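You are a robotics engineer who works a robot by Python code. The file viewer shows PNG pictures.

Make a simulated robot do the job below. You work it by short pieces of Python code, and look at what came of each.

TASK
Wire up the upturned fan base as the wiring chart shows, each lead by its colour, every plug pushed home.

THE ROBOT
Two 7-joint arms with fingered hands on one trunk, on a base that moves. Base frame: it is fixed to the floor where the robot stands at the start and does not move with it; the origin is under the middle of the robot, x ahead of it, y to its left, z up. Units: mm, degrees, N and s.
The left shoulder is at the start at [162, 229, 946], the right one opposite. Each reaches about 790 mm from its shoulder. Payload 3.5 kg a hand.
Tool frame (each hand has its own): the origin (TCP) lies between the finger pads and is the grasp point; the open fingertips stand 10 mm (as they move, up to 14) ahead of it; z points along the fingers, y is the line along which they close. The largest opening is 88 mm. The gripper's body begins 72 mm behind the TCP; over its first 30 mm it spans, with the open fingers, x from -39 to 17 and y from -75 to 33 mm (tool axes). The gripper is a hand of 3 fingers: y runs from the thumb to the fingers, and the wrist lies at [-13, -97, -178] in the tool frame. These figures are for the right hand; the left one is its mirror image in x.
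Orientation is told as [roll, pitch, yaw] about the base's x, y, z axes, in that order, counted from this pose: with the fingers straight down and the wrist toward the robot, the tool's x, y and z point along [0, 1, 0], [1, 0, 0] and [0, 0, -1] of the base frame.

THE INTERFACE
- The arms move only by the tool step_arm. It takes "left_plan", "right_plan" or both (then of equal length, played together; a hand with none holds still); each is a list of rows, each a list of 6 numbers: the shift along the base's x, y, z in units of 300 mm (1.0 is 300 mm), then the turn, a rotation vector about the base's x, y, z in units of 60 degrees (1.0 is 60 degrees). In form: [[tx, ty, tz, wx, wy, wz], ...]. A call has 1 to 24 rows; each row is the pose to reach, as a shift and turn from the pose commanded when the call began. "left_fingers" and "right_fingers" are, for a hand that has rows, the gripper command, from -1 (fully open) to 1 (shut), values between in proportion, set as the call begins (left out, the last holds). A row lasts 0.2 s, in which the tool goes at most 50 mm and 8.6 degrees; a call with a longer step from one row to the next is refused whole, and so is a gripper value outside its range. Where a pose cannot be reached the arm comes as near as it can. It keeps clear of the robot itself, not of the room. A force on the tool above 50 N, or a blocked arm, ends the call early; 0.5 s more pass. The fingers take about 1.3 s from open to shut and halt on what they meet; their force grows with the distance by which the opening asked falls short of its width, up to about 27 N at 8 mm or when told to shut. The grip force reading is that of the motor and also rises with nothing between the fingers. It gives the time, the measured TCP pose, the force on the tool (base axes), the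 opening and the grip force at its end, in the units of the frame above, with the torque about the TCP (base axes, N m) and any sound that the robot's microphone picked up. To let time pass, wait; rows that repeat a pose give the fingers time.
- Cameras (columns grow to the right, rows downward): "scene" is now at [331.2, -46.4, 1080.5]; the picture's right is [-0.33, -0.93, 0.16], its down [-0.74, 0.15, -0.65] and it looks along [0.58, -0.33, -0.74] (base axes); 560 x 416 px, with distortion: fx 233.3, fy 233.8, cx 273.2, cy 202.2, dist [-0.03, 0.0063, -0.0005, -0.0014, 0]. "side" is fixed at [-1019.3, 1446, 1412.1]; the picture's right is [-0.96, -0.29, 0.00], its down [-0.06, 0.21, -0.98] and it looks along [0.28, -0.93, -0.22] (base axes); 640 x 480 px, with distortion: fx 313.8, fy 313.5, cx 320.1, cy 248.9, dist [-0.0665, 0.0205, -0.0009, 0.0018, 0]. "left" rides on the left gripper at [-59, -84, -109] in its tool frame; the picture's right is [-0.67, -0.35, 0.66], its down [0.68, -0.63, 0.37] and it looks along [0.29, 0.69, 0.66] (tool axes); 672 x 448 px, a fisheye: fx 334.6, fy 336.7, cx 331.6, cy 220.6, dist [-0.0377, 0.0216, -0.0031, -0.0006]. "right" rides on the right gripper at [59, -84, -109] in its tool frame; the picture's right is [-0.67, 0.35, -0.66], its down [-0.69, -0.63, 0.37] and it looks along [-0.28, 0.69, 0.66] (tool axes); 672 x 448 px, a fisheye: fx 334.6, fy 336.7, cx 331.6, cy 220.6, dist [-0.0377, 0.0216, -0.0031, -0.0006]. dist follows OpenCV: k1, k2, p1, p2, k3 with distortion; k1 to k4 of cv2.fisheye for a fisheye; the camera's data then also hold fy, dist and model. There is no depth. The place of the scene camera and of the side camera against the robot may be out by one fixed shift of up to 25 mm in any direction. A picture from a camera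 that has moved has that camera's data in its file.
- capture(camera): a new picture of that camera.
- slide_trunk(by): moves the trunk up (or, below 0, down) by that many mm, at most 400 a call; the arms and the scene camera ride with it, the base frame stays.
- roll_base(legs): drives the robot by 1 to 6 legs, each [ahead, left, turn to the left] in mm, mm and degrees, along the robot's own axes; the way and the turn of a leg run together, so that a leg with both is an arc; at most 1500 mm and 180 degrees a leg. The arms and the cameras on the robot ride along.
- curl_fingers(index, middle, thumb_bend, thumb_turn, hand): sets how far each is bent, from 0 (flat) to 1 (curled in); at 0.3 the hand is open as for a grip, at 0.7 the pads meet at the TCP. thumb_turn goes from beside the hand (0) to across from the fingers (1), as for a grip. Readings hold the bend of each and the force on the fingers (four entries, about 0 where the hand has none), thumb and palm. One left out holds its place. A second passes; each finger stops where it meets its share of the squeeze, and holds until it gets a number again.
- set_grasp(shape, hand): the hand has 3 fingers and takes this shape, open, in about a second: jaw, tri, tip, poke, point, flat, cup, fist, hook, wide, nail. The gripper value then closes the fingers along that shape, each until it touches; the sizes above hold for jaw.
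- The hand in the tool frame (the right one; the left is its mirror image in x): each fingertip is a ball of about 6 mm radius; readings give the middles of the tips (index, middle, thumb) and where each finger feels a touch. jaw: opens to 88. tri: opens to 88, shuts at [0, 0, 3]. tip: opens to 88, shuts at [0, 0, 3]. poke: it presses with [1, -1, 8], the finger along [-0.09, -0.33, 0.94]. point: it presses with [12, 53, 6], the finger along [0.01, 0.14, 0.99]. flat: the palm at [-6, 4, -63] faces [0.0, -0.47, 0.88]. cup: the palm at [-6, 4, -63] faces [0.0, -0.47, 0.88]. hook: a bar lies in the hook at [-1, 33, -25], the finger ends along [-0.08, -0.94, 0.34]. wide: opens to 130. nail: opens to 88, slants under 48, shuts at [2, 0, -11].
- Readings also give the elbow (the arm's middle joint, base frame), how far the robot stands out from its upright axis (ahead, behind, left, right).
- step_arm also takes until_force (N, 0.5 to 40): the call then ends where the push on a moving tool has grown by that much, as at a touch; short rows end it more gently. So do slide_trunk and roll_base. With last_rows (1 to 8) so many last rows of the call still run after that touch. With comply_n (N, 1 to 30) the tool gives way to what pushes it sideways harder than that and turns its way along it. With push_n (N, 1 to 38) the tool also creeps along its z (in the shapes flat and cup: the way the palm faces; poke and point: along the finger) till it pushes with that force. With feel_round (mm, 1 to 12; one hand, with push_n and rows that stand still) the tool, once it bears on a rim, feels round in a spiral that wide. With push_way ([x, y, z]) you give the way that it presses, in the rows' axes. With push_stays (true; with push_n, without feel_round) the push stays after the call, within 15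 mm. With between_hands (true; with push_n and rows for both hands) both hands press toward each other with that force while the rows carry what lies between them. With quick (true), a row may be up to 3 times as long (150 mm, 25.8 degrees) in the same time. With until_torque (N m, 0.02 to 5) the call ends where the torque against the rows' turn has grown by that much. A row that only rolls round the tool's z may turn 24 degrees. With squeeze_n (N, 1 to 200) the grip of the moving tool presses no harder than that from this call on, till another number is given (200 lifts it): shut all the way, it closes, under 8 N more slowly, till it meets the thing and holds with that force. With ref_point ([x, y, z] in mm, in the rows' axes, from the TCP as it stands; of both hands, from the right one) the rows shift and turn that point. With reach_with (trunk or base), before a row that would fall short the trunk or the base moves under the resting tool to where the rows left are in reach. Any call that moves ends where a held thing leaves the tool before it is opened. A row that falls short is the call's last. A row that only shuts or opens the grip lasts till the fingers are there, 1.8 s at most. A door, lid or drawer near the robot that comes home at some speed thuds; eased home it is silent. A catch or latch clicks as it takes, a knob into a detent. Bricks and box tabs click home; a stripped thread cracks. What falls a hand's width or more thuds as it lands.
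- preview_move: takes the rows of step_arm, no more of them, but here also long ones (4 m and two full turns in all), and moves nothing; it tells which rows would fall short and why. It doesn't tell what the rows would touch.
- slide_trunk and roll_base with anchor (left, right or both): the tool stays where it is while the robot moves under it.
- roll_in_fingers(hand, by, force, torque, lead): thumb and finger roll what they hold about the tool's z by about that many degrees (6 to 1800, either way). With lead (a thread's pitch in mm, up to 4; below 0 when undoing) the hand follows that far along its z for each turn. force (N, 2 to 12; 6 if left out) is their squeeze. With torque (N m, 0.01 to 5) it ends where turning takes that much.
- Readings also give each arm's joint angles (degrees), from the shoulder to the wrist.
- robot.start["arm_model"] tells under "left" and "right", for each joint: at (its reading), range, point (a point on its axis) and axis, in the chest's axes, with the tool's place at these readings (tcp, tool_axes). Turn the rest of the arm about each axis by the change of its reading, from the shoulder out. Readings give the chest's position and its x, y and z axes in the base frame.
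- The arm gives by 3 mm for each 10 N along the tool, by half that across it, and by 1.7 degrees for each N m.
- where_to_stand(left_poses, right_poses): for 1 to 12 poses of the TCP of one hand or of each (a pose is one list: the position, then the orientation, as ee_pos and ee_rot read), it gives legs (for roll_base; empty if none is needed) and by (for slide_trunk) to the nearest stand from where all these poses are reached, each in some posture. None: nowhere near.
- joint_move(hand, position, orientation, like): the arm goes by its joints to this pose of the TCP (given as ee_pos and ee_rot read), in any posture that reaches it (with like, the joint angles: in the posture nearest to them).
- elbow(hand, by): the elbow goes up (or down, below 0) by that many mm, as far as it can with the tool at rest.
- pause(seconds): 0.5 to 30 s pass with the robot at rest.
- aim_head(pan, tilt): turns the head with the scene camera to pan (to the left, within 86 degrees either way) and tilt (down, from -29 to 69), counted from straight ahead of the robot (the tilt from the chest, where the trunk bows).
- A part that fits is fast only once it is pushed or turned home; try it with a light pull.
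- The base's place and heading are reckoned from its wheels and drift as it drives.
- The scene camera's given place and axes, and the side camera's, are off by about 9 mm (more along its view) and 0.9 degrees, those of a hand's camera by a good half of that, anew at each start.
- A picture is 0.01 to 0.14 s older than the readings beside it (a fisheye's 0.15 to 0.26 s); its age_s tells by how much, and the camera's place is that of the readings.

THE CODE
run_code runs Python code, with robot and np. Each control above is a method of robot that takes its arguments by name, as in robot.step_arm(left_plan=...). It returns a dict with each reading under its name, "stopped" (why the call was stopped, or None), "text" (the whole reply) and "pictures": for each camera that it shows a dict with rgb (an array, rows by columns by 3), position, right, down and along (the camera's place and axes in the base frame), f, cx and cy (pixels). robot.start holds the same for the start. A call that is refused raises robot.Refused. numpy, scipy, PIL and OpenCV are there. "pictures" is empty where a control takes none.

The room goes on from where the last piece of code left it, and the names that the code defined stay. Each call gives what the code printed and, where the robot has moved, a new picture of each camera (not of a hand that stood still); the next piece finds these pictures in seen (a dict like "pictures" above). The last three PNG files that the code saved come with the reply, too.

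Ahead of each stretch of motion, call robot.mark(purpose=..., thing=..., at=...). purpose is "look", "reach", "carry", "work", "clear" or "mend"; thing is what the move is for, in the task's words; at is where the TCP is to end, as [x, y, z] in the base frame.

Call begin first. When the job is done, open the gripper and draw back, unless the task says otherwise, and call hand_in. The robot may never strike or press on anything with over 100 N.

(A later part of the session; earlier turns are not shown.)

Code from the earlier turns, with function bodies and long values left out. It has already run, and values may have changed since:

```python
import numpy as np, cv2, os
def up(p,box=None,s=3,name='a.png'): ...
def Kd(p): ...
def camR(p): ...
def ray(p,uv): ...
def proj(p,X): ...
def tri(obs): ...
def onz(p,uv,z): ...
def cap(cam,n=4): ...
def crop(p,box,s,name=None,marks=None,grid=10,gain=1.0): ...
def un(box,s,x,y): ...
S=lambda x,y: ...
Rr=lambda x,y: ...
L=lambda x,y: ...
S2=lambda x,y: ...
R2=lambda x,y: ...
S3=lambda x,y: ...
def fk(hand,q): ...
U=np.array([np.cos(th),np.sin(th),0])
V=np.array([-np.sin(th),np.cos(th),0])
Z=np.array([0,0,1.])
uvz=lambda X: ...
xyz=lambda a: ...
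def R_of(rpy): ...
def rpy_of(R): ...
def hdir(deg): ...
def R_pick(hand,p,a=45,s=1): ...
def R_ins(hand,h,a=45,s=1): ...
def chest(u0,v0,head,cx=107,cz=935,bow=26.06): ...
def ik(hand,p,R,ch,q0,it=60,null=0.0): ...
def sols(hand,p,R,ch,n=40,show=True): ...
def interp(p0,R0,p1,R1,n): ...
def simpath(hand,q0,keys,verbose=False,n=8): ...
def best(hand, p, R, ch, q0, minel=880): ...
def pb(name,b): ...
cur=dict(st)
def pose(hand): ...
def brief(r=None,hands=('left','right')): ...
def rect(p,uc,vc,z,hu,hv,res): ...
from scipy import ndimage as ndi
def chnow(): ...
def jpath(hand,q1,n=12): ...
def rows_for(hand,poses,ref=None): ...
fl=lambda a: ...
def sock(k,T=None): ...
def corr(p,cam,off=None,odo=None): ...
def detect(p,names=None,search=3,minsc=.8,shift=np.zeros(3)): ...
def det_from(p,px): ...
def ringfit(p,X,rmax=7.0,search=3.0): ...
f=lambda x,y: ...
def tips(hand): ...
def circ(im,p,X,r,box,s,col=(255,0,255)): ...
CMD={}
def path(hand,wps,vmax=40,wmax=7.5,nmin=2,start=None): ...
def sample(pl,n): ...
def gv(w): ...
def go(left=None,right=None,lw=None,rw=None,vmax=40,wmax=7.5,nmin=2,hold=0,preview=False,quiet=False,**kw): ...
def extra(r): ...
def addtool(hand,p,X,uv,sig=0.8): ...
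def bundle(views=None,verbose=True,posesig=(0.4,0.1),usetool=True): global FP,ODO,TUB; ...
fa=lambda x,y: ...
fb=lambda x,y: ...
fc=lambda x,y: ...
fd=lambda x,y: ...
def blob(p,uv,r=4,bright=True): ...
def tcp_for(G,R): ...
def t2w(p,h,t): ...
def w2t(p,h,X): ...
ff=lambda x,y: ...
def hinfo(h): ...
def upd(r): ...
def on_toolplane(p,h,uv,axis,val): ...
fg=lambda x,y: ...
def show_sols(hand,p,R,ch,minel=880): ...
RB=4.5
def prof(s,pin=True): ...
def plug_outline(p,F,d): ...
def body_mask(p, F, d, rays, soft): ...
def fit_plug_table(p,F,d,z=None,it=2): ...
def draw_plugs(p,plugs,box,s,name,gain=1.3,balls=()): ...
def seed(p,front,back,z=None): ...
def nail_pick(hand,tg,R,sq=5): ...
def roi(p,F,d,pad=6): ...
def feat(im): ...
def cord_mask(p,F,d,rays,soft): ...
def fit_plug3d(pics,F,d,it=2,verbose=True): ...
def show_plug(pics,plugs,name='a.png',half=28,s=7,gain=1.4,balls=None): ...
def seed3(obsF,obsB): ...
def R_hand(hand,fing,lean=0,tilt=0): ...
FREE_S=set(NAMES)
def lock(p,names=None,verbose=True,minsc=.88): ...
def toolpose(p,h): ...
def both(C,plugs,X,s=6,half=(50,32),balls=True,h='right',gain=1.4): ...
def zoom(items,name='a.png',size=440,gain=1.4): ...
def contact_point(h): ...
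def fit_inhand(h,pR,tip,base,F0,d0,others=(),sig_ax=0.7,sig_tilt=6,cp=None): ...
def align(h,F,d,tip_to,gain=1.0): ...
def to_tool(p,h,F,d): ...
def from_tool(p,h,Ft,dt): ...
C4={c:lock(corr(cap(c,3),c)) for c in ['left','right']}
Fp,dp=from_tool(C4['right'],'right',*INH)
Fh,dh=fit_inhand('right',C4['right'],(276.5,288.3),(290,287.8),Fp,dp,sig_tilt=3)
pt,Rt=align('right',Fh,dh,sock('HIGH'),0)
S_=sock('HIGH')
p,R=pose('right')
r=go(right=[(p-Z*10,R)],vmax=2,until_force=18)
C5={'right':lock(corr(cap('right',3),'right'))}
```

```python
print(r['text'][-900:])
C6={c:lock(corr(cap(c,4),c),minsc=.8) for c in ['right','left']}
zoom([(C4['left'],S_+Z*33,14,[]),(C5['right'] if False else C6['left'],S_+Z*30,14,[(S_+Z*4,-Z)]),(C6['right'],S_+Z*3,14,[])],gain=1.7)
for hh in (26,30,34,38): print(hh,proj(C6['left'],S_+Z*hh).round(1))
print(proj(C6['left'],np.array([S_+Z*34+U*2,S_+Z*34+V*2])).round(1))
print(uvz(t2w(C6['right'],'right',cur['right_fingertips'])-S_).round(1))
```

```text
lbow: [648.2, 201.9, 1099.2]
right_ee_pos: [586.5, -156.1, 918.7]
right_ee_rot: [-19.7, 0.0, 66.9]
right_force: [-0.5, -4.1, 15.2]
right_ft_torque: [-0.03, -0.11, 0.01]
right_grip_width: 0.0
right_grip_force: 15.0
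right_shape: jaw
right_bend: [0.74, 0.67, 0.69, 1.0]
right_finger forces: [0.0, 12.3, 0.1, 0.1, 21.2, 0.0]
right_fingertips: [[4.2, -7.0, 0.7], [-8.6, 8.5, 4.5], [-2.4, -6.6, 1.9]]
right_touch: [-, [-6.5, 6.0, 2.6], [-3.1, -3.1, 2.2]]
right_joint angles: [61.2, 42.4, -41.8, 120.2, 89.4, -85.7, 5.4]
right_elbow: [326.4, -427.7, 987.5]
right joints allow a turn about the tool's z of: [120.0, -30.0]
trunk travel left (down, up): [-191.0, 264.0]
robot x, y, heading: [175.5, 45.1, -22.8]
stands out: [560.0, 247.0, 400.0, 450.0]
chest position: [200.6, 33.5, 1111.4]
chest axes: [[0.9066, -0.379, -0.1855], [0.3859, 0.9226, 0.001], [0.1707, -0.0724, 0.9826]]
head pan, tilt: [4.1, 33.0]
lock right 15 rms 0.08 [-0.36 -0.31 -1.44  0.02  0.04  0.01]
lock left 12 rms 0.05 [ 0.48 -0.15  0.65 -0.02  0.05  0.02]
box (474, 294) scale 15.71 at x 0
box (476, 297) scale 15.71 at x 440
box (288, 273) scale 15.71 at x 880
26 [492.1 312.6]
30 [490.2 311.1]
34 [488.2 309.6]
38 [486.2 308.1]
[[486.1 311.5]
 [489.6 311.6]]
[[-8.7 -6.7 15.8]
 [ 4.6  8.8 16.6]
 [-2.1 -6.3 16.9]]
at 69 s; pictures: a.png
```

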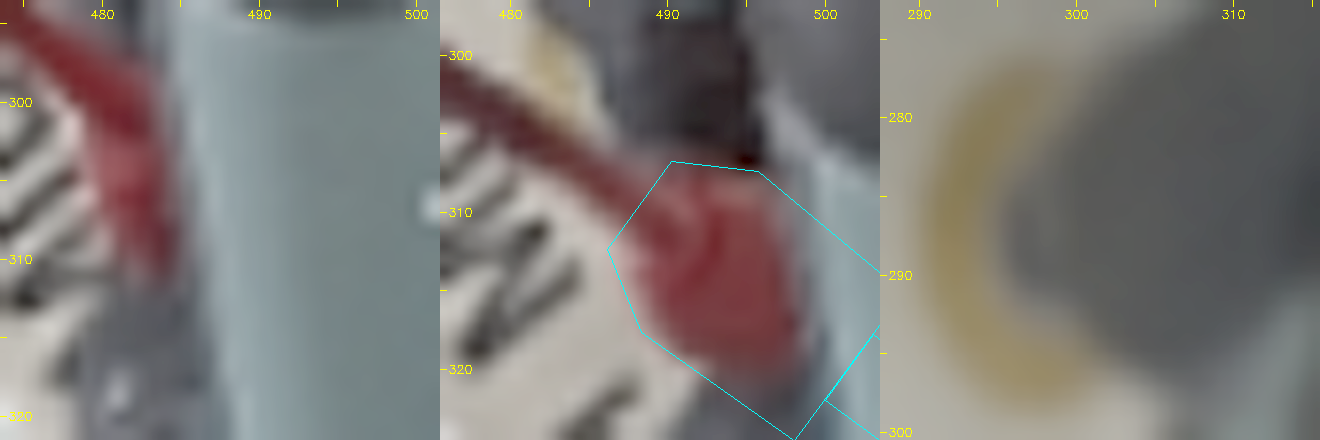

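```python
sh=xyz([-0.3,-1.3,0])/300
r=upd(robot.step_arm(right_plan=[fl(np.r_[sh*t,0,0,0]) for t in (.5,1,1,1,1)],push_n=14,push_way=[0,0,-1],squeeze_n=22)); CMD.pop('right',None); brief(r,['right']); hinfo('right'); extra(r); print(cur['right_ft_torque'],cur.get('right_mean force'))
C6={c:lock(corr(cap(c,4),c),minsc=.8) for c in ['right','left']}
zoom([(C6['left'],S_+Z*30,14,[(S_,-Z)]),(C6['right'],S_+Z*3,14,[])],gain=1.7)
print(uvz(t2w(C6['right'],'right',cur['right_fingertips'])-S_).round(1))
```

```text
right uvz [601.8  82.9 916. ] rot [-19.8, 0.0, 66.8] F [ 1.5 -6.3 14. ] w 0.0 gf 22.4 q [ 61.  43. -42. 120.  89. -86.   5.] el [ 467. -270.  990.]
{'grip_width': 0.0, 'grip_force': 22.4, 'finger forces': [0.1, 14.6, 0.0, 0.1, 26.9, 0.0], 'fingertips': [[4.8, -7.9, -0.7], [-11.3, 8.0, 5.2], [-2.9, -2.9, 0.7]], 'touch': [None, [-7.9, 7.4, 4.6], [-1.7, -0.3, 1.0]]}
right joints allow a turn about the tool's z of: [120.0, -30.0]
[-0.03, -0.1, -0.07] [-1.32, -6.95, 13.24]
lock right 15 rms 0.09 [ 0.35 -1.02 -0.32  0.09 -0.05  0.05]
lock left 12 rms 0.07 [ 0.19 -0.61 -0.69 -0.04  0.07 -0.05]
box (476, 297) scale 15.71 at x 0
box (294, 269) scale 15.71 at x 440
[[-9.4 -9.7 14.3]
 [ 7.7  6.2 14.3]
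 [-1.7 -4.7 15.6]]
at 71 s; pictures: scene, side, a.png
```

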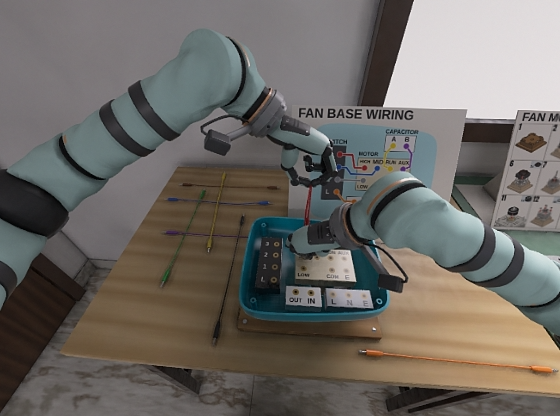

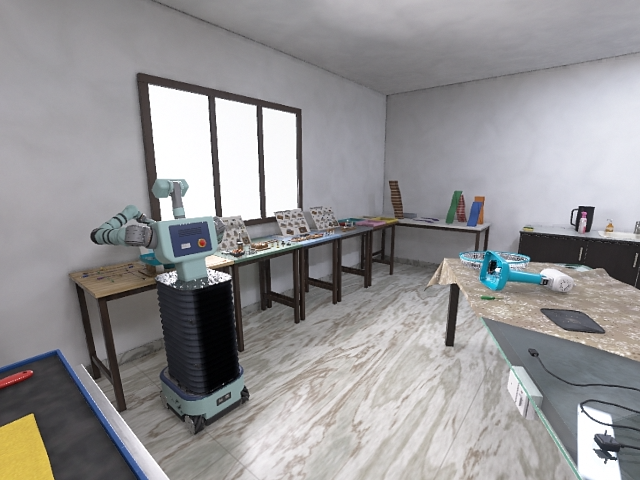

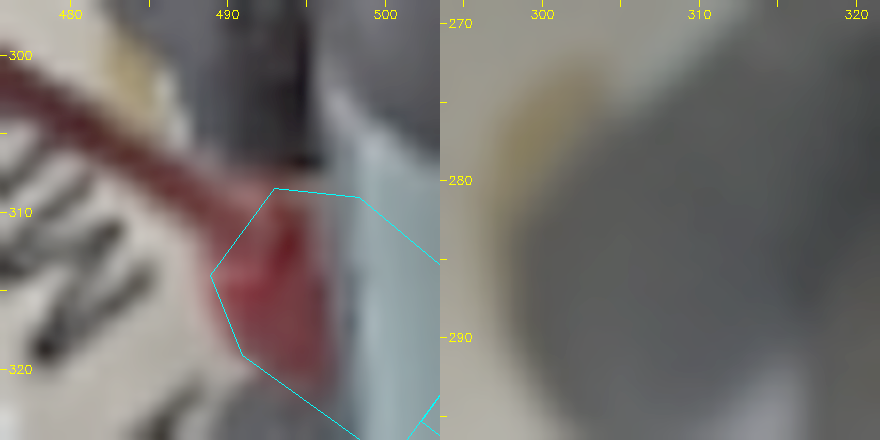

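```python
robot.mark(purpose='mend',thing='red plug in HIGH',at=fl(pose('right')[0]+Z*3))
p,R=pose('right')
r=go(right=[(p+Z*3+V*1.5,R)],rw=26,nmin=4,hold=2); hinfo('right'); extra(r)
C7={c:lock(corr(cap(c,4),c),minsc=.8) for c in ['right','left']}
zoom([(C7['right'],S_+Z*14,36,[(S_,-Z)]),(C7['left'],S_+Z*25,20,[(S_,-Z)])],gain=1.5,size=600)
```

```text
OFF TARGET right [-0.4  1.9 -4.8] []
STOPPED: short
right uvz [601.5  86.4 914.2] rot [-19.3, -0.2, 67.0] F [-0.4 -0.1  0.3] w 26.9 gf 0.1 q [ 61.  42. -42. 120.  89. -85.   5.] el [ 469. -267.  988.]
{'grip_width': 26.9, 'grip_force': 0.1, 'finger forces': [0.0, 0.0, 0.1, 0.0, 0.0, 0.0], 'fingertips': [[4.9, 18.7, 3.2], [-9.7, 18.6, 3.1], [-0.2, -19.8, 3.0]], 'touch': None}
right joints allow a turn about the tool's z of: [120.0, -30.0]
lock right 12 rms 0.10 [ 1.3  -0.3  -0.65  0.14  0.03  0.09]
lock left 11 rms 0.05 [ 0.9  -0.97 -0.64  0.02  0.06 -0.03]
box (293, 253) scale 8.33 at x 0
box (472, 291) scale 15.0 at x 600
at 75 s; pictures: scene, right, side, a.png
```

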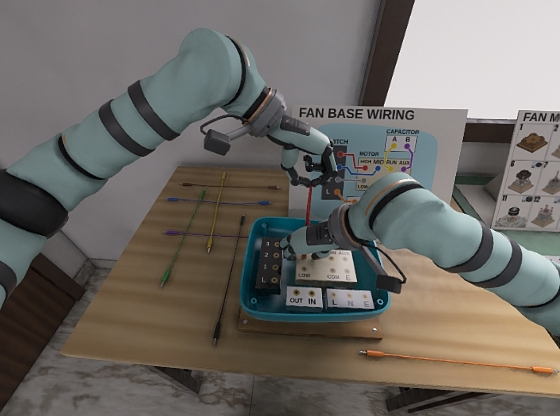

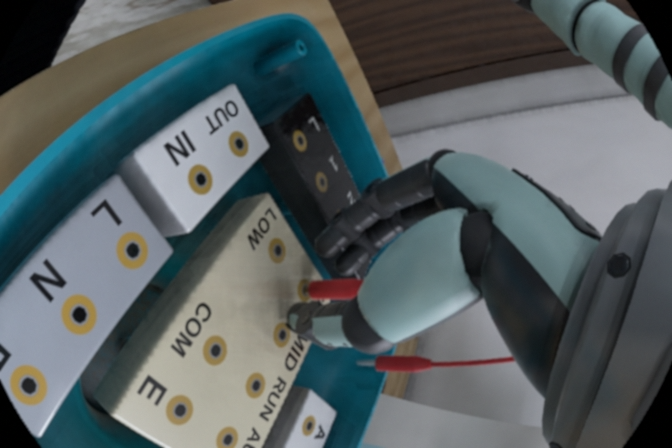

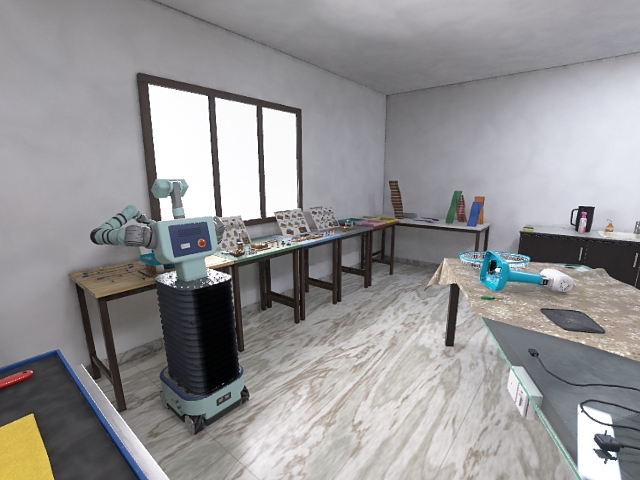

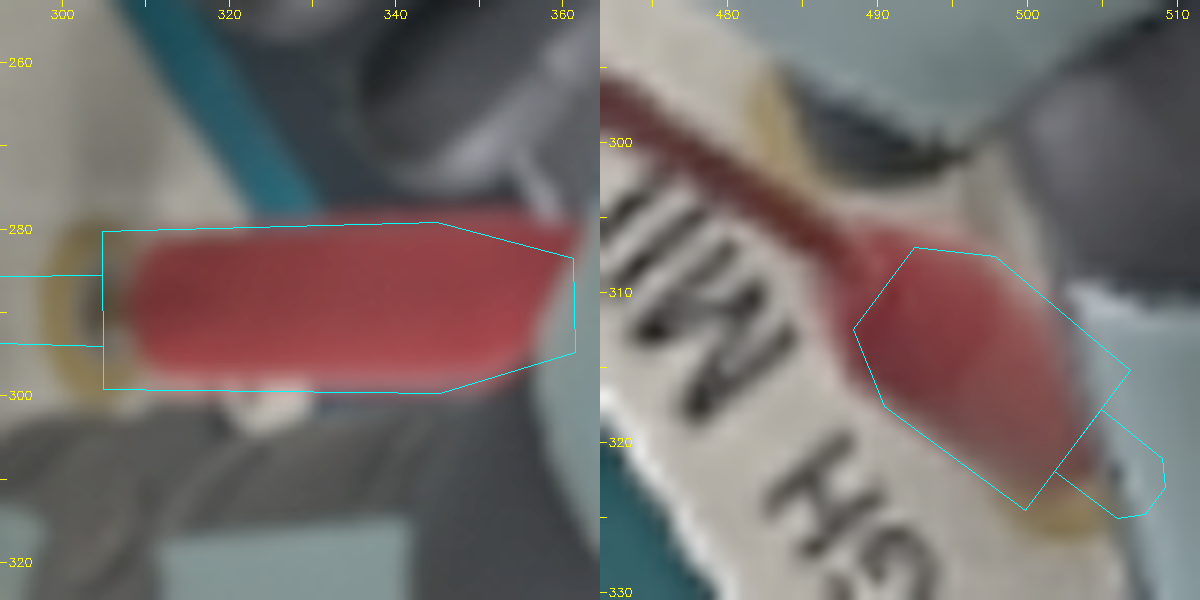

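```python
Rn=R_hand('right',90,36)
TC={'right':np.array([0.3,0,3.2]),'left':np.array([-0.3,0,3.2])}
G=S_+Z*(4.8+17); tg=G-Rn@TC['right']
robot.mark(purpose='mend',thing='red plug in HIGH',at=fl(tg))
r=go(right=[(tg-U*28+Z*8,Rn)],vmax=20,quiet=True)
r=upd(robot.set_grasp(shape='tip',hand='right')); hinfo('right')
r=go(right=[(tg,Rn)],rw=24,nmin=6,hold=2); hinfo('right')
C7={c:lock(corr(cap(c,3),c),minsc=.8) for c in ['right','left']}
both(C7,[(S_+Z*4.8,-Z)],G); print(w2t(C7['right'],'right',G))
```

```text
{'grip_width': 86.8, 'grip_force': 0.0, 'finger forces': [0.0, 0.1, 0.0, 0.0, 0.0, 0.1], 'fingertips': [[1.3, 49.0, 1.9], [-7.7, -3.6, -36.4], [0.2, -50.3, 0.5]], 'touch': None}
right uvz [603.9  85.2 926.4] rot [-36.0, 0.3, 66.7] F [-0.4 -1.3 -0.5] w 23.1 gf 0.1 q [ 58.  43. -43. 129.  70. -84.   6.] el [ 456. -271.  972.]
{'grip_width': 23.1, 'grip_force': 0.1, 'finger forces': [0.0, 0.1, 0.0, 0.1, 0.1, 0.0], 'fingertips': [[0.0, 16.5, 2.5], [-7.3, -3.5, -40.0], [-0.1, -18.2, 2.6]], 'touch': None}
lock right 13 rms 0.08 [ 0.36  0.21 -0.63  0.    0.07  0.03]
lock left 9 rms 0.05 [ 1.06 -0.87 -0.54  0.03  0.04 -0.04]
[ 1.10913997 -1.40882295  4.12314822]
at 78 s; pictures: scene, right, side, a.png
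```

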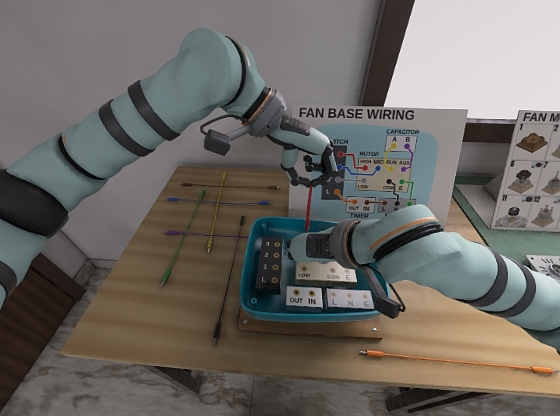

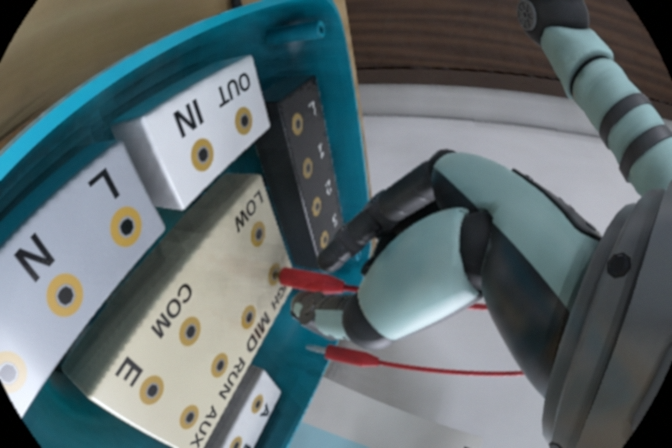

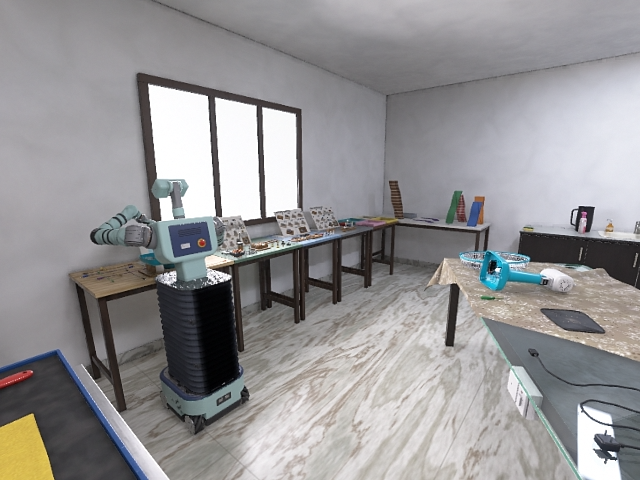

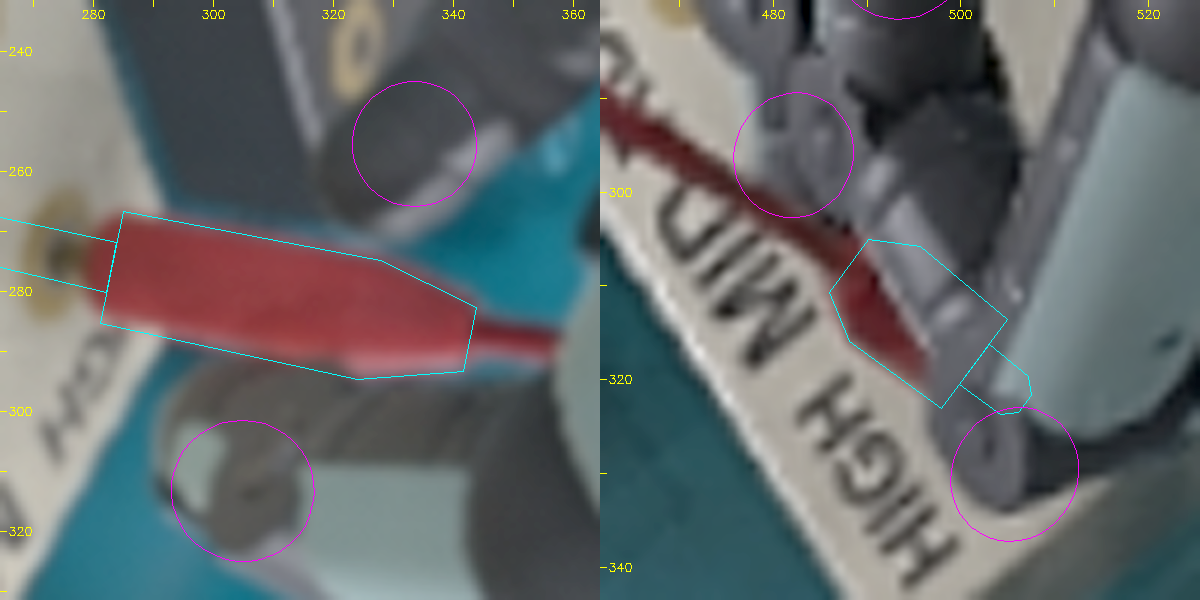

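```python
r=go(right=[(tg-V*.5,Rn)],rw=0,nmin=3,hold=4,squeeze_n=22); hinfo('right'); print(cur['right_ft_torque'],cur.get('right_mean force'))
C7={c:lock(corr(cap(c,3),c),minsc=.8) for c in ['right']}
zoom([(C7['right'],S_+Z*8,26,[(S_+Z*4.8,-Z)])],gain=1.5,size=520)
print(uvz(t2w(C7['right'],'right',cur['right_fingertips'])-S_).round(1))
```

```text
right uvz [605.   85.8 926.4] rot [-36.0, 0.3, 66.7] F [ 0.1 -0.2  0.1] w 6.6 gf 9.4 q [ 58.  43. -43. 129.  70. -84.   5.] el [ 455. -273.  974.]
{'grip_width': 6.6, 'grip_force': 9.4, 'finger forces': [8.7, 0.0, 0.0, 0.0, 8.0, 0.0], 'fingertips': [[0.9, 8.4, 2.6], [-7.4, -2.0, -48.4], [0.9, -7.6, 2.0]], 'touch': [[0.0, 3.9, 3.8], None, [-0.6, -3.2, 2.7]]}
[0.01, -0.01, 0.02] [-0.02, 1.05, -0.13]
lock right 13 rms 0.08 [ 1.23 -1.09 -1.21  0.08  0.09  0.02]
box (264, 249) scale 10.0 at x 0
[[ -0.4   8.7  23. ]
 [-23.7  -1.5  69.1]
 [ -0.8  -7.3  23.5]]
at 81 s; pictures: scene, right, side, a.png
```

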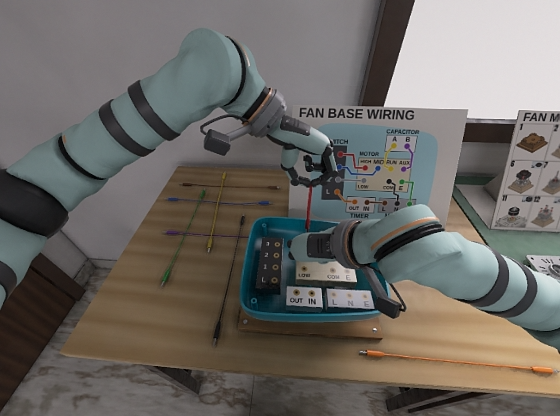

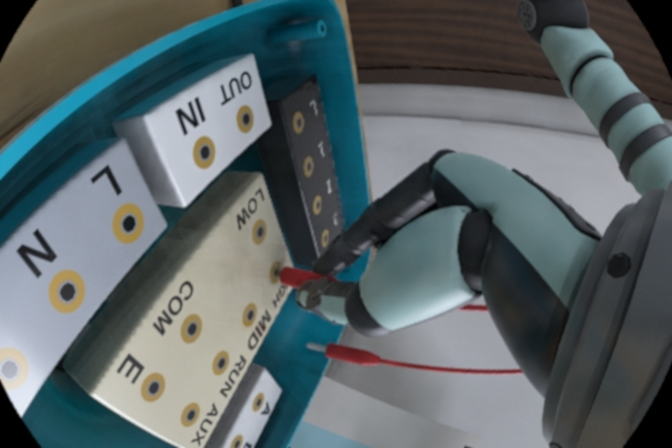

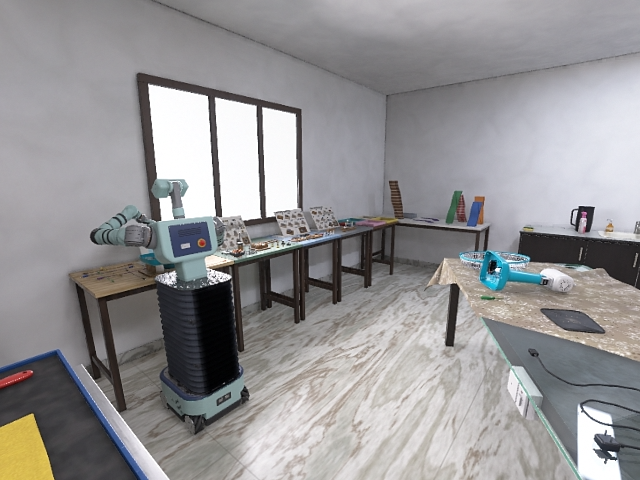

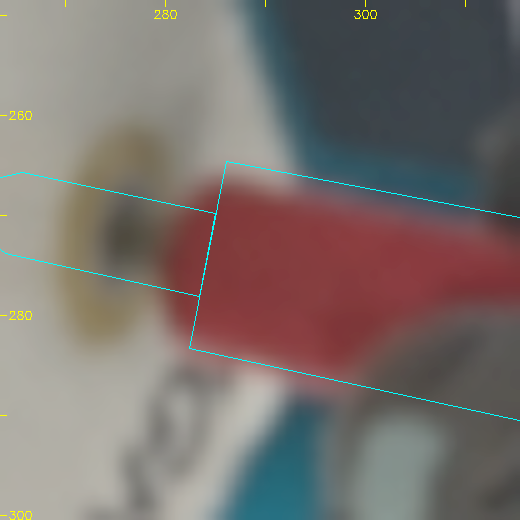

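```python
robot.mark(purpose='work',thing='red plug into HIGH',at=fl(tg-Z*5))
p0,R0=CMD['right']
r=go(right=[(p0-Z*11,R0)],vmax=2,until_force=20,hold=1); hinfo('right'); extra(r); print(cur['right_ft_torque'])
C7={c:lock(corr(cap(c,3),c),minsc=.8) for c in ['right']}
zoom([(C7['right'],S_+Z*8,26,[(S_,-Z)])],gain=1.5,size=520)
print(uvz(t2w(C7['right'],'right',cur['right_fingertips'])-S_).round(1))
```

```text
OFF TARGET right [-3.9  1.7  4.6] []
STOPPED: short
right uvz [600.9  86.9 919.8] rot [-36.2, 0.0, 67.0] F [-8.6  0.4 12.2] w 3.1 gf 22.0 q [ 56.  42. -43. 129.  69. -84.   4.] el [ 448. -271.  966.]
{'grip_width': 3.1, 'grip_force': 22.0, 'finger forces': [19.4, 0.0, 0.0, 0.1, 21.1, 0.0], 'fingertips': [[2.0, 2.9, 1.8], [-7.4, -2.0, -50.0], [-0.1, -4.0, 0.8]], 'touch': [[-1.1, 3.9, 6.5], None, [-2.6, -3.2, 4.9]]}
right joints allow a turn about the tool's z of: [100.0, -70.0]
[0.02, -0.04, 0.0]
lock right 13 rms 0.10 [ 0.21  0.32 -1.48  0.16 -0.01 -0.03]
box (275, 259) scale 10.0 at x 0
[[ -5.6   4.7  17.1]
 [-28.7  -0.3  64.4]
 [ -4.5  -2.2  19.2]]
at 83 s; pictures: scene, right, side, a.png
```

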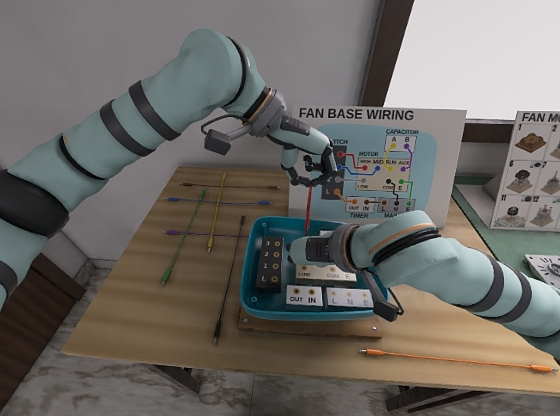

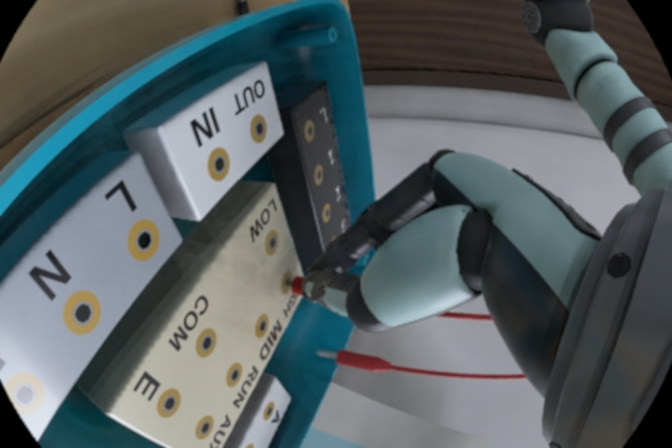

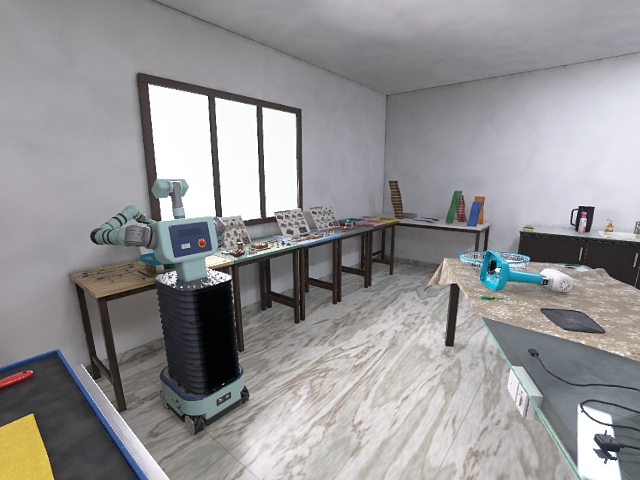

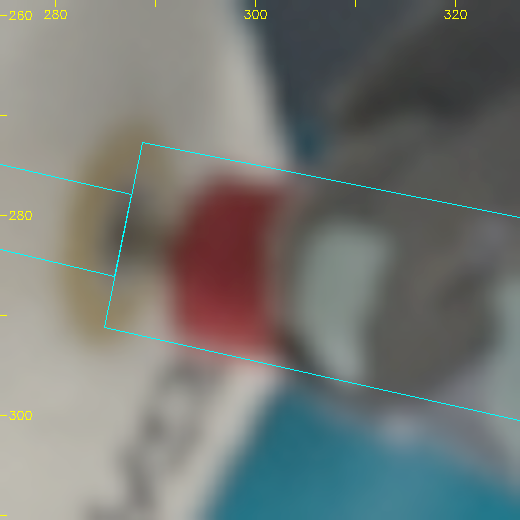

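```python
robot.mark(purpose='work',thing='red plug in HIGH',at=fl(tg))
CMD['right']=(p0-Z*11,R0)
tg2=tg-V*.8-Z*2.5+U*.6
r=go(right=[(tg2,Rn)],rw=22,nmin=4,hold=1,quiet=True)
r=go(right=[(tg2,Rn)],rw=0,nmin=2,hold=4,squeeze_n=14); hinfo('right'); print(cur.get('right_mean force'))
C7={c:lock(corr(cap(c,3),c),minsc=.8) for c in ['right']}
print(uvz(t2w(C7['right'],'right',cur['right_fingertips'])-S_).round(1))
r=go(right=[(tg2+Z*5,Rn)],vmax=1.2,until_force=4,hold=2); hinfo('right'); extra(r)
C8={c:lock(corr(cap(c,3),c),minsc=.8) for c in ['right']}
zoom([(C7['right'],S_+Z*8,26,[(S_+Z*4.8,-Z)]),(C8['right'],S_+Z*8,26,[(S_+Z*4.8,-Z)])],gain=1.5,size=520)
```

```text
right uvz [605.4  85.3 924.2] rot [-36.0, 0.1, 66.9] F [-1.1  1.9  0. ] w 2.4 gf 14.1 q [ 57.  42. -42. 129.  70. -84.   5.] el [ 451. -271.  972.]
{'grip_width': 2.4, 'grip_force': 14.1, 'finger forces': [14.5, 0.0, 0.1, 0.1, 12.0, 0.1], 'fingertips': [[1.1, 6.3, 4.4], [-7.0, -3.2, -47.9], [0.9, -9.7, 2.3]], 'touch': [[0.7, 3.3, 3.9], None, [-0.6, -4.8, 1.5]]}
[0.31, 1.33, 0.44]
lock right 13 rms 0.07 [ 0.67  0.49 -0.02  0.14  0.06 -0.02]
[[  0.9   7.4  19.1]
 [-23.3  -2.   66.2]
 [ -0.2  -8.6  21. ]]
STOPPED: stopped in row 5 (right hand): the force on the tool changed by as much as was asked; the commanded pose now lies on the row's line, as far along as the tool got
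right uvz [606.4  86.5 923.8] rot [-36.0, 0.1, 66.8] F [-0.3  1.1 -1. ] w 2.4 gf 14.0 q [ 57.  42. -43. 129.  70. -84.   5.] el [ 453. -272.  970.]
{'grip_width': 2.4, 'grip_force': 14.0, 'finger forces': [13.9, 0.1, 0.0, 0.0, 12.2, 0.0], 'fingertips': [[1.1, 6.3, 4.4], [-7.4, -2.0, -49.4], [0.9, -9.7, 2.3]], 'touch': [[1.5, 3.2, 3.9], None, [-0.8, -6.2, 1.7]]}
right joints allow a turn about the tool's z of: [110.0, -70.0]
stopped in row 5 (right hand): the force on the tool changed by as much as was asked; the commanded pose now lies on the row's line, as far along as the tool got
lock right 13 rms 0.08 [ 0.23 -0.62 -1.4   0.08  0.11  0.  ]
box (267, 250) scale 10.0 at x 0
box (265, 250) scale 10.0 at x 520
at 88 s; pictures: scene, right, side, a.png
```

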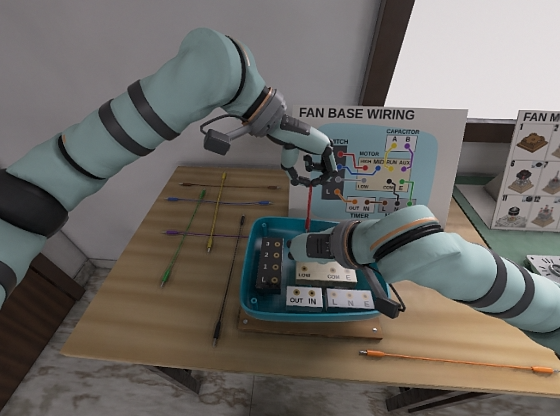

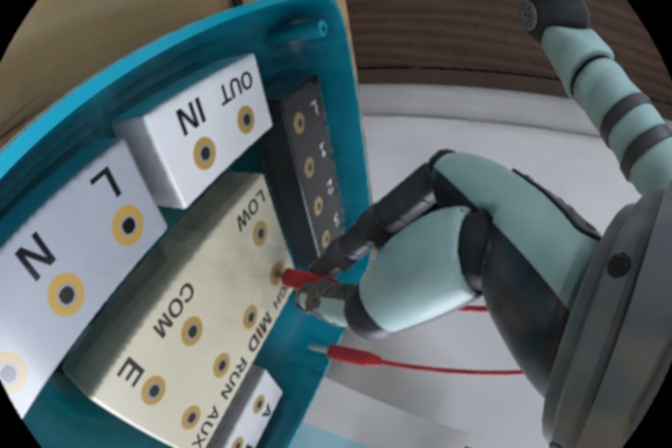

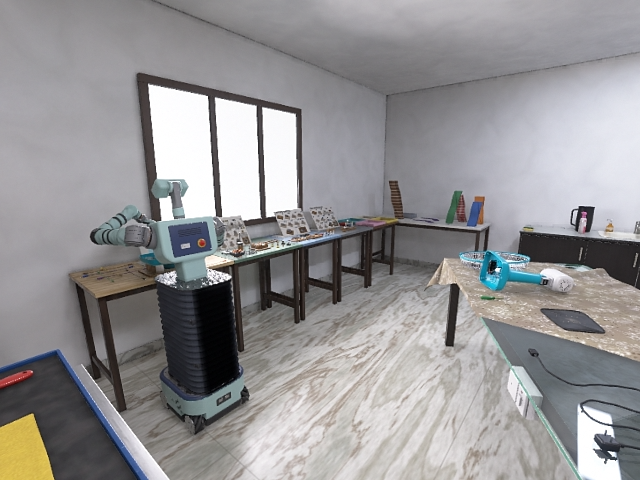

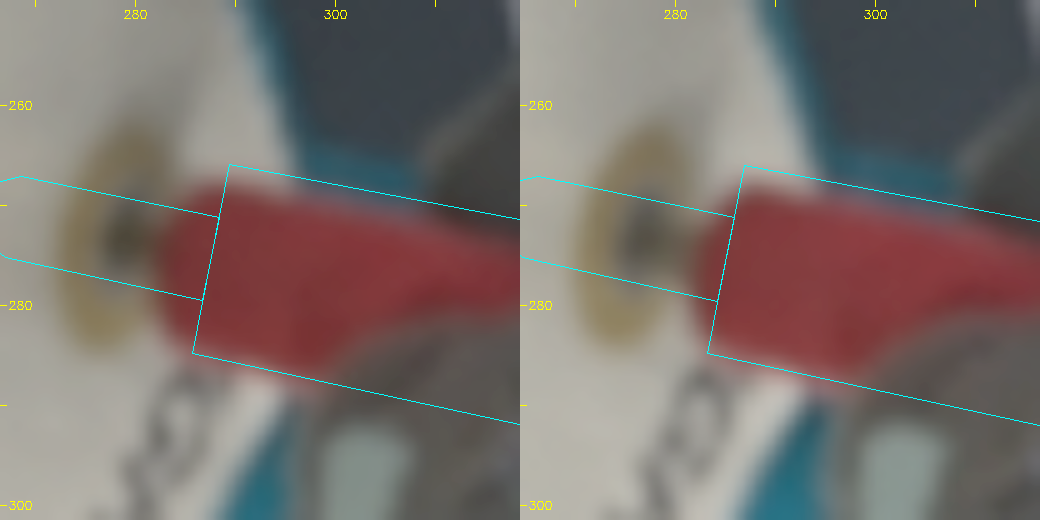

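```python
def plug_height(p,S,col='r',h0=5):
    """height of the body's front above the socket, from the near rim's edge"""
    c=p['position']-S; c[2]=0; c/=np.linalg.norm(c)
    hs=np.arange(-3,14,.1); uv=proj(p,np.array([S+c*RB+Z*h for h in hs]))
    im=np.stack([ndi.map_coordinates(p['rgb'][...,k].astype(float),[uv[:,1],uv[:,0]],order=1) for k in range(3)],-1)
    ft=feat(im); ref=ft[(hs>h0+2.5)&(hs<h0+4.5)].mean(0); dist=np.linalg.norm(ft-ref,axis=1)
    i=np.where(hs<h0+2.5)[0][-1]; top=np.median(dist[hs<-1])*.5
    while i>0 and dist[i]<top: i-=1
    return round(hs[i],1)
print(plug_height(C7['right'],S_),plug_height(C8['right'],S_))
def step(h,dv,n=2,hold=3,**kw):
    r=upd(robot.step_arm(**{h+'_plan':[fl(np.r_[dv/300*(i+1)/n,0,0,0]) for i in range(n)]+[fl(np.r_[dv/300,0,0,0])]*hold},**kw)); CMD.pop(h,None)
    mf=r.get(h+'_mean force',cur[h+'_force']); print(uvz(pose(h)[0]).round(1),'F',uvz(mf).round(1),'gf',cur[h+'_grip_force'],cur[h+'_finger forces'][0],cur[h+'_finger forces'][4],cur.get(h+'_touch'),[l for l in r['text'].split('\n') if 'sound' in l or 'click' in l or 'stopped' in l]); return r
for i in range(3):
    r=step('right',-Z*2.4+U*.75,hold=2,squeeze_n=200)
    p=lock(corr(cap('right',2),'right'),verbose=False); print('  height',plug_height(p,S_),uvz(t2w(p,'right',cur['right_fingertips'])-S_)[[0,2]].round(1).tolist())
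    if abs(uvz(cur['right_force'])[0])>4: break
zoom([(p,S_+Z*8,26,[(S_,-Z)])],gain=1.5,size=520)
```

```text
4.4 5.7
[606.5  86.5 923.7] F [-1.4  2.6  3. ] gf 26.9 25.3 22.1 [[1.0, 2.6, 3.5], None, [-0.6, -4.7, 2.4]] []
  height 5.9 [[1.2, 7.6, 19.2], [0.4, -7.0, 22.2]]
[606.2  86.8 923.1] F [-1.1  3.1  7. ] gf 26.5 26.7 24.1 [[0.8, 3.3, 4.2], None, [-1.1, -5.6, 2.0]] []
  height 5.3 [[0.9, 8.1, 18.2], [0.3, -7.0, 21.7]]
[605.8  87.  920.9] F [-2.8  2.4  9.5] gf 26.4 27.7 25.7 [[0.7, 3.2, 3.9], None, [-0.5, -5.2, 1.2]] []
  height 4.6 [[1.0, 8.5, 17.1], [0.4, -6.6, 20.7]]
box (270, 253) scale 10.0 at x 0
at 91 s; pictures: scene, right, side, a.png
```

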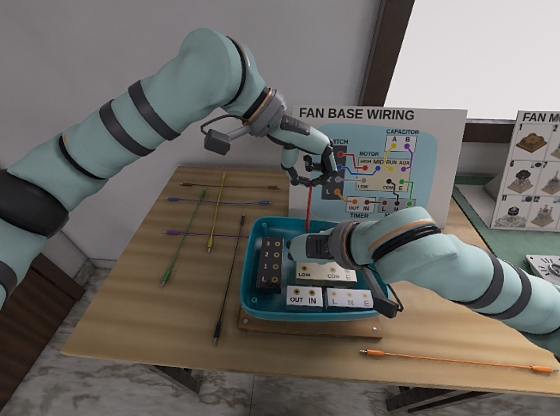

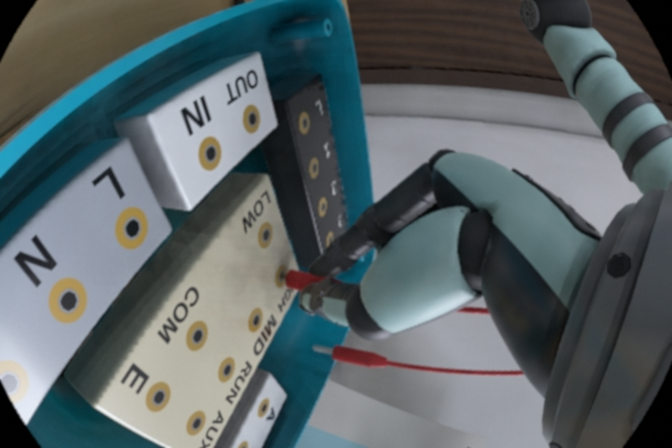

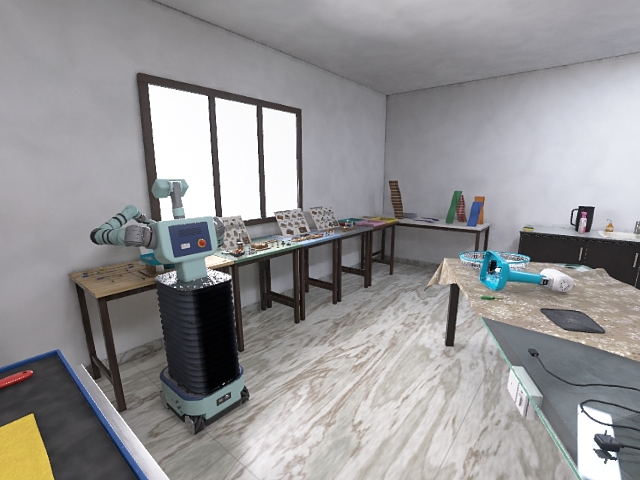

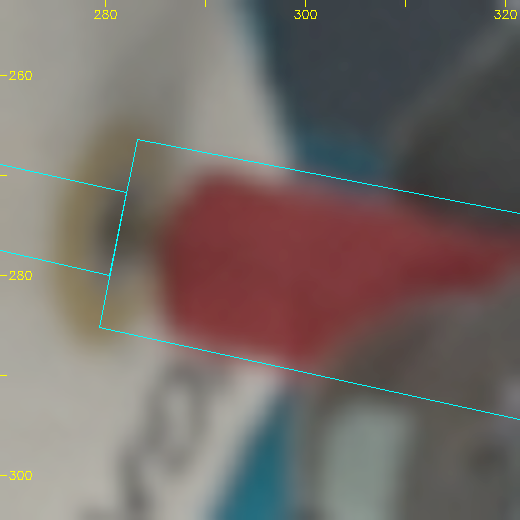

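```python
for i in range(4):
    f=uvz(cur.get('right_mean force',cur['right_force']))
    r=step('right',-Z*2.4+U*(.6+np.clip(f[0]*.25,-.8,.8))+V*np.clip(f[1]*.25,-.8,.8),hold=2)
    p=lock(corr(cap('right',2),'right'),verbose=False); hgt=plug_height(p,S_); print('  height',hgt,uvz(t2w(p,'right',cur['right_fingertips'])-S_)[[0,2]].round(1).tolist())
    if abs(uvz(cur['right_force'])[0])>5 or cur['right_force'][2]>22: break
zoom([(p,S_+Z*8,26,[(S_,-Z)])],gain=1.5,size=520)
```

```text
[605.3  87.1 918.4] F [-4.2  2.4 10.5] gf 27.5 28.7 26.7 [[1.4, 3.2, 4.3], None, [-1.4, -4.6, 2.2]] []
  height 2.3 [[1.1, 8.6, 14.5], [0.4, -5.4, 19.8]]
[606.3  87.5 917.2] F [-2.8  1.5 10.9] gf 27.3 27.5 26.1 [[1.2, 3.0, 4.2], None, [-0.8, -5.0, 1.6]] []
  height 1.3 [[1.5, 8.8, 12.9], [0.0, -6.9, 15.9]]
[605.2  87.4 915. ] F [-2.8  0.2 15.7] gf 27.4 27.4 27.9 [[1.5, 3.8, 4.1], None, [-1.3, -5.3, 2.1]] []
  height 1.1 [[1.0, 8.8, 12.1], [0.3, -6.6, 16.3]]
[601.9  89.6 912.5] F [-10.2  -0.3  12.1] gf 26.9 25.5 28.7 [[-0.3, 0.7, 6.3], None, [-2.8, -4.2, 3.4]] []
  height 1.0 [[-3.7, 3.0, 10.7], [-3.3, -2.5, 12.7]]
box (287, 260) scale 10.0 at x 0
at 94 s; pictures: scene, right, side, a.png
```

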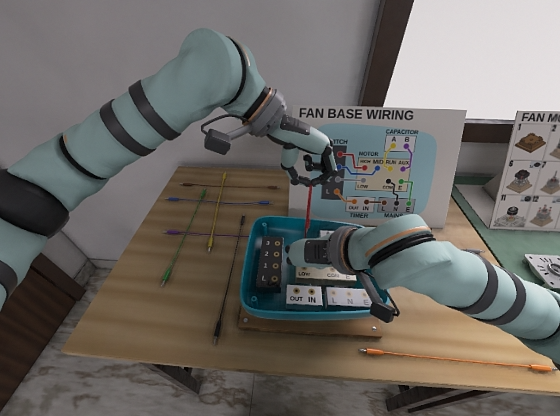

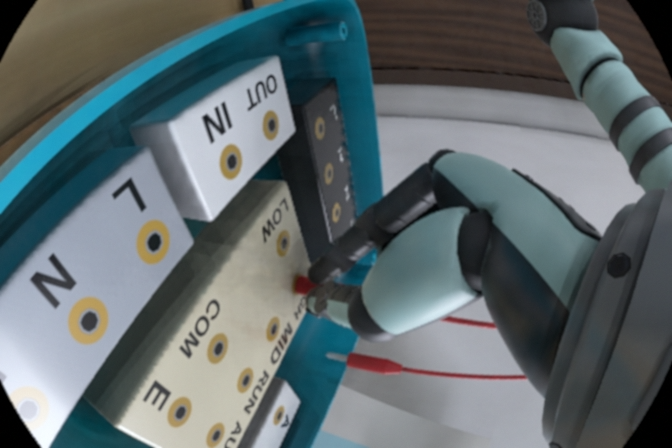

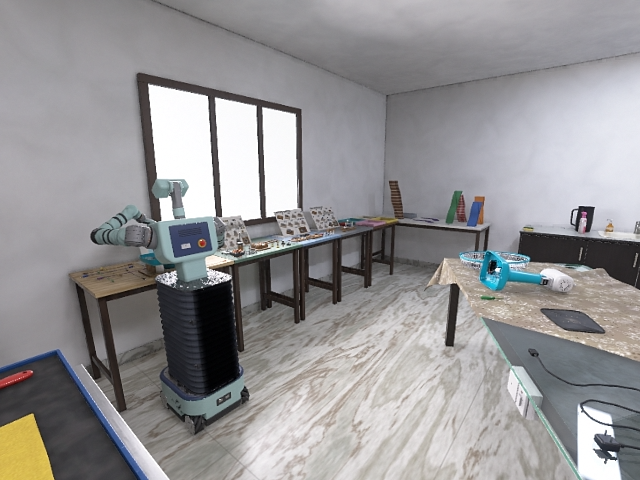

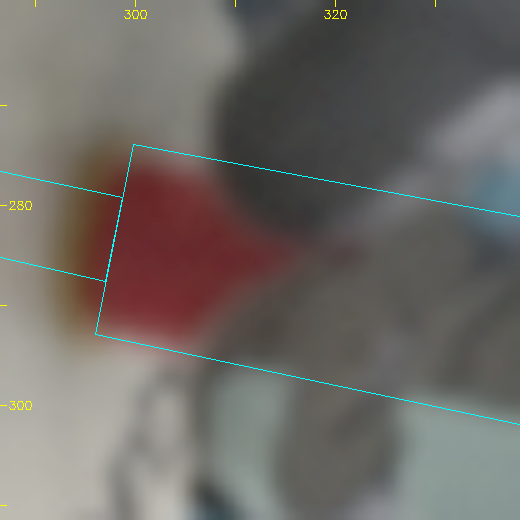

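```python
robot.mark(purpose='clear',thing='red plug in HIGH',at=fl(xyz([580,86,940])))
p,R=pose('right')
# the commanded pose lies below the measured one under load: shift relative to it
r=upd(robot.step_arm(right_plan=[fl(np.r_[xyz(a)/300,0,0,0]) for a in ([-1,0,3],[-3,0,6],[-8,0,10],[-16,0,16],[-22,0,22],[-24,0,24],[-24,0,24])],right_fingers=gv(24))); CMD.pop('right',None); brief(r,['right'])
FREE_S.discard('HIGH')
C9={c:lock(corr(cap(c,4),c),minsc=.8) for c in ['right','left','scene']}
print('height',plug_height(C9['right'],S_,h0=1))
Pf=fit_plug3d([C9['right'],C9['left']],xyz([664,84,921]),-Z)
zoom([(C9['right'],S_+Z*12,30,[(S_,-Z)]),(C9['right'],Pf[0]+Z*10,30,[Pf]),(C9['left'],Pf[0]+Z*10,24,[Pf])],gain=1.5)
```

```text
right uvz [583.3  86.6 932.2] rot [-36.1, 0.1, 66.8] F [ 0.2 -0.2 -0.2] w 27.2 gf 0.0 q [ 58.  43. -43. 134.  71. -88.  11.] el [ 450. -271.  976.]
lock right 13 rms 0.08 [0.31 1.09 0.01 0.06 0.06 0.04]
lock left 11 rms 0.05 [ 0.9  -0.05 -1.47 -0.1   0.06 -0.04]
lock scene 9 rms 0.08 [ 0.83  0.65 -0.11 -0.05  0.04 -0.04]
height 1.3
F [661.9  80.  921.5] d [ 0.03  -0.006 -1.   ] tilt 1.7
box (267, 275) scale 7.33 at x 0
box (310, 339) scale 7.33 at x 440
box (405, 326) scale 9.17 at x 880
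at 96 s; pictures: scene, right, side, a.png
```

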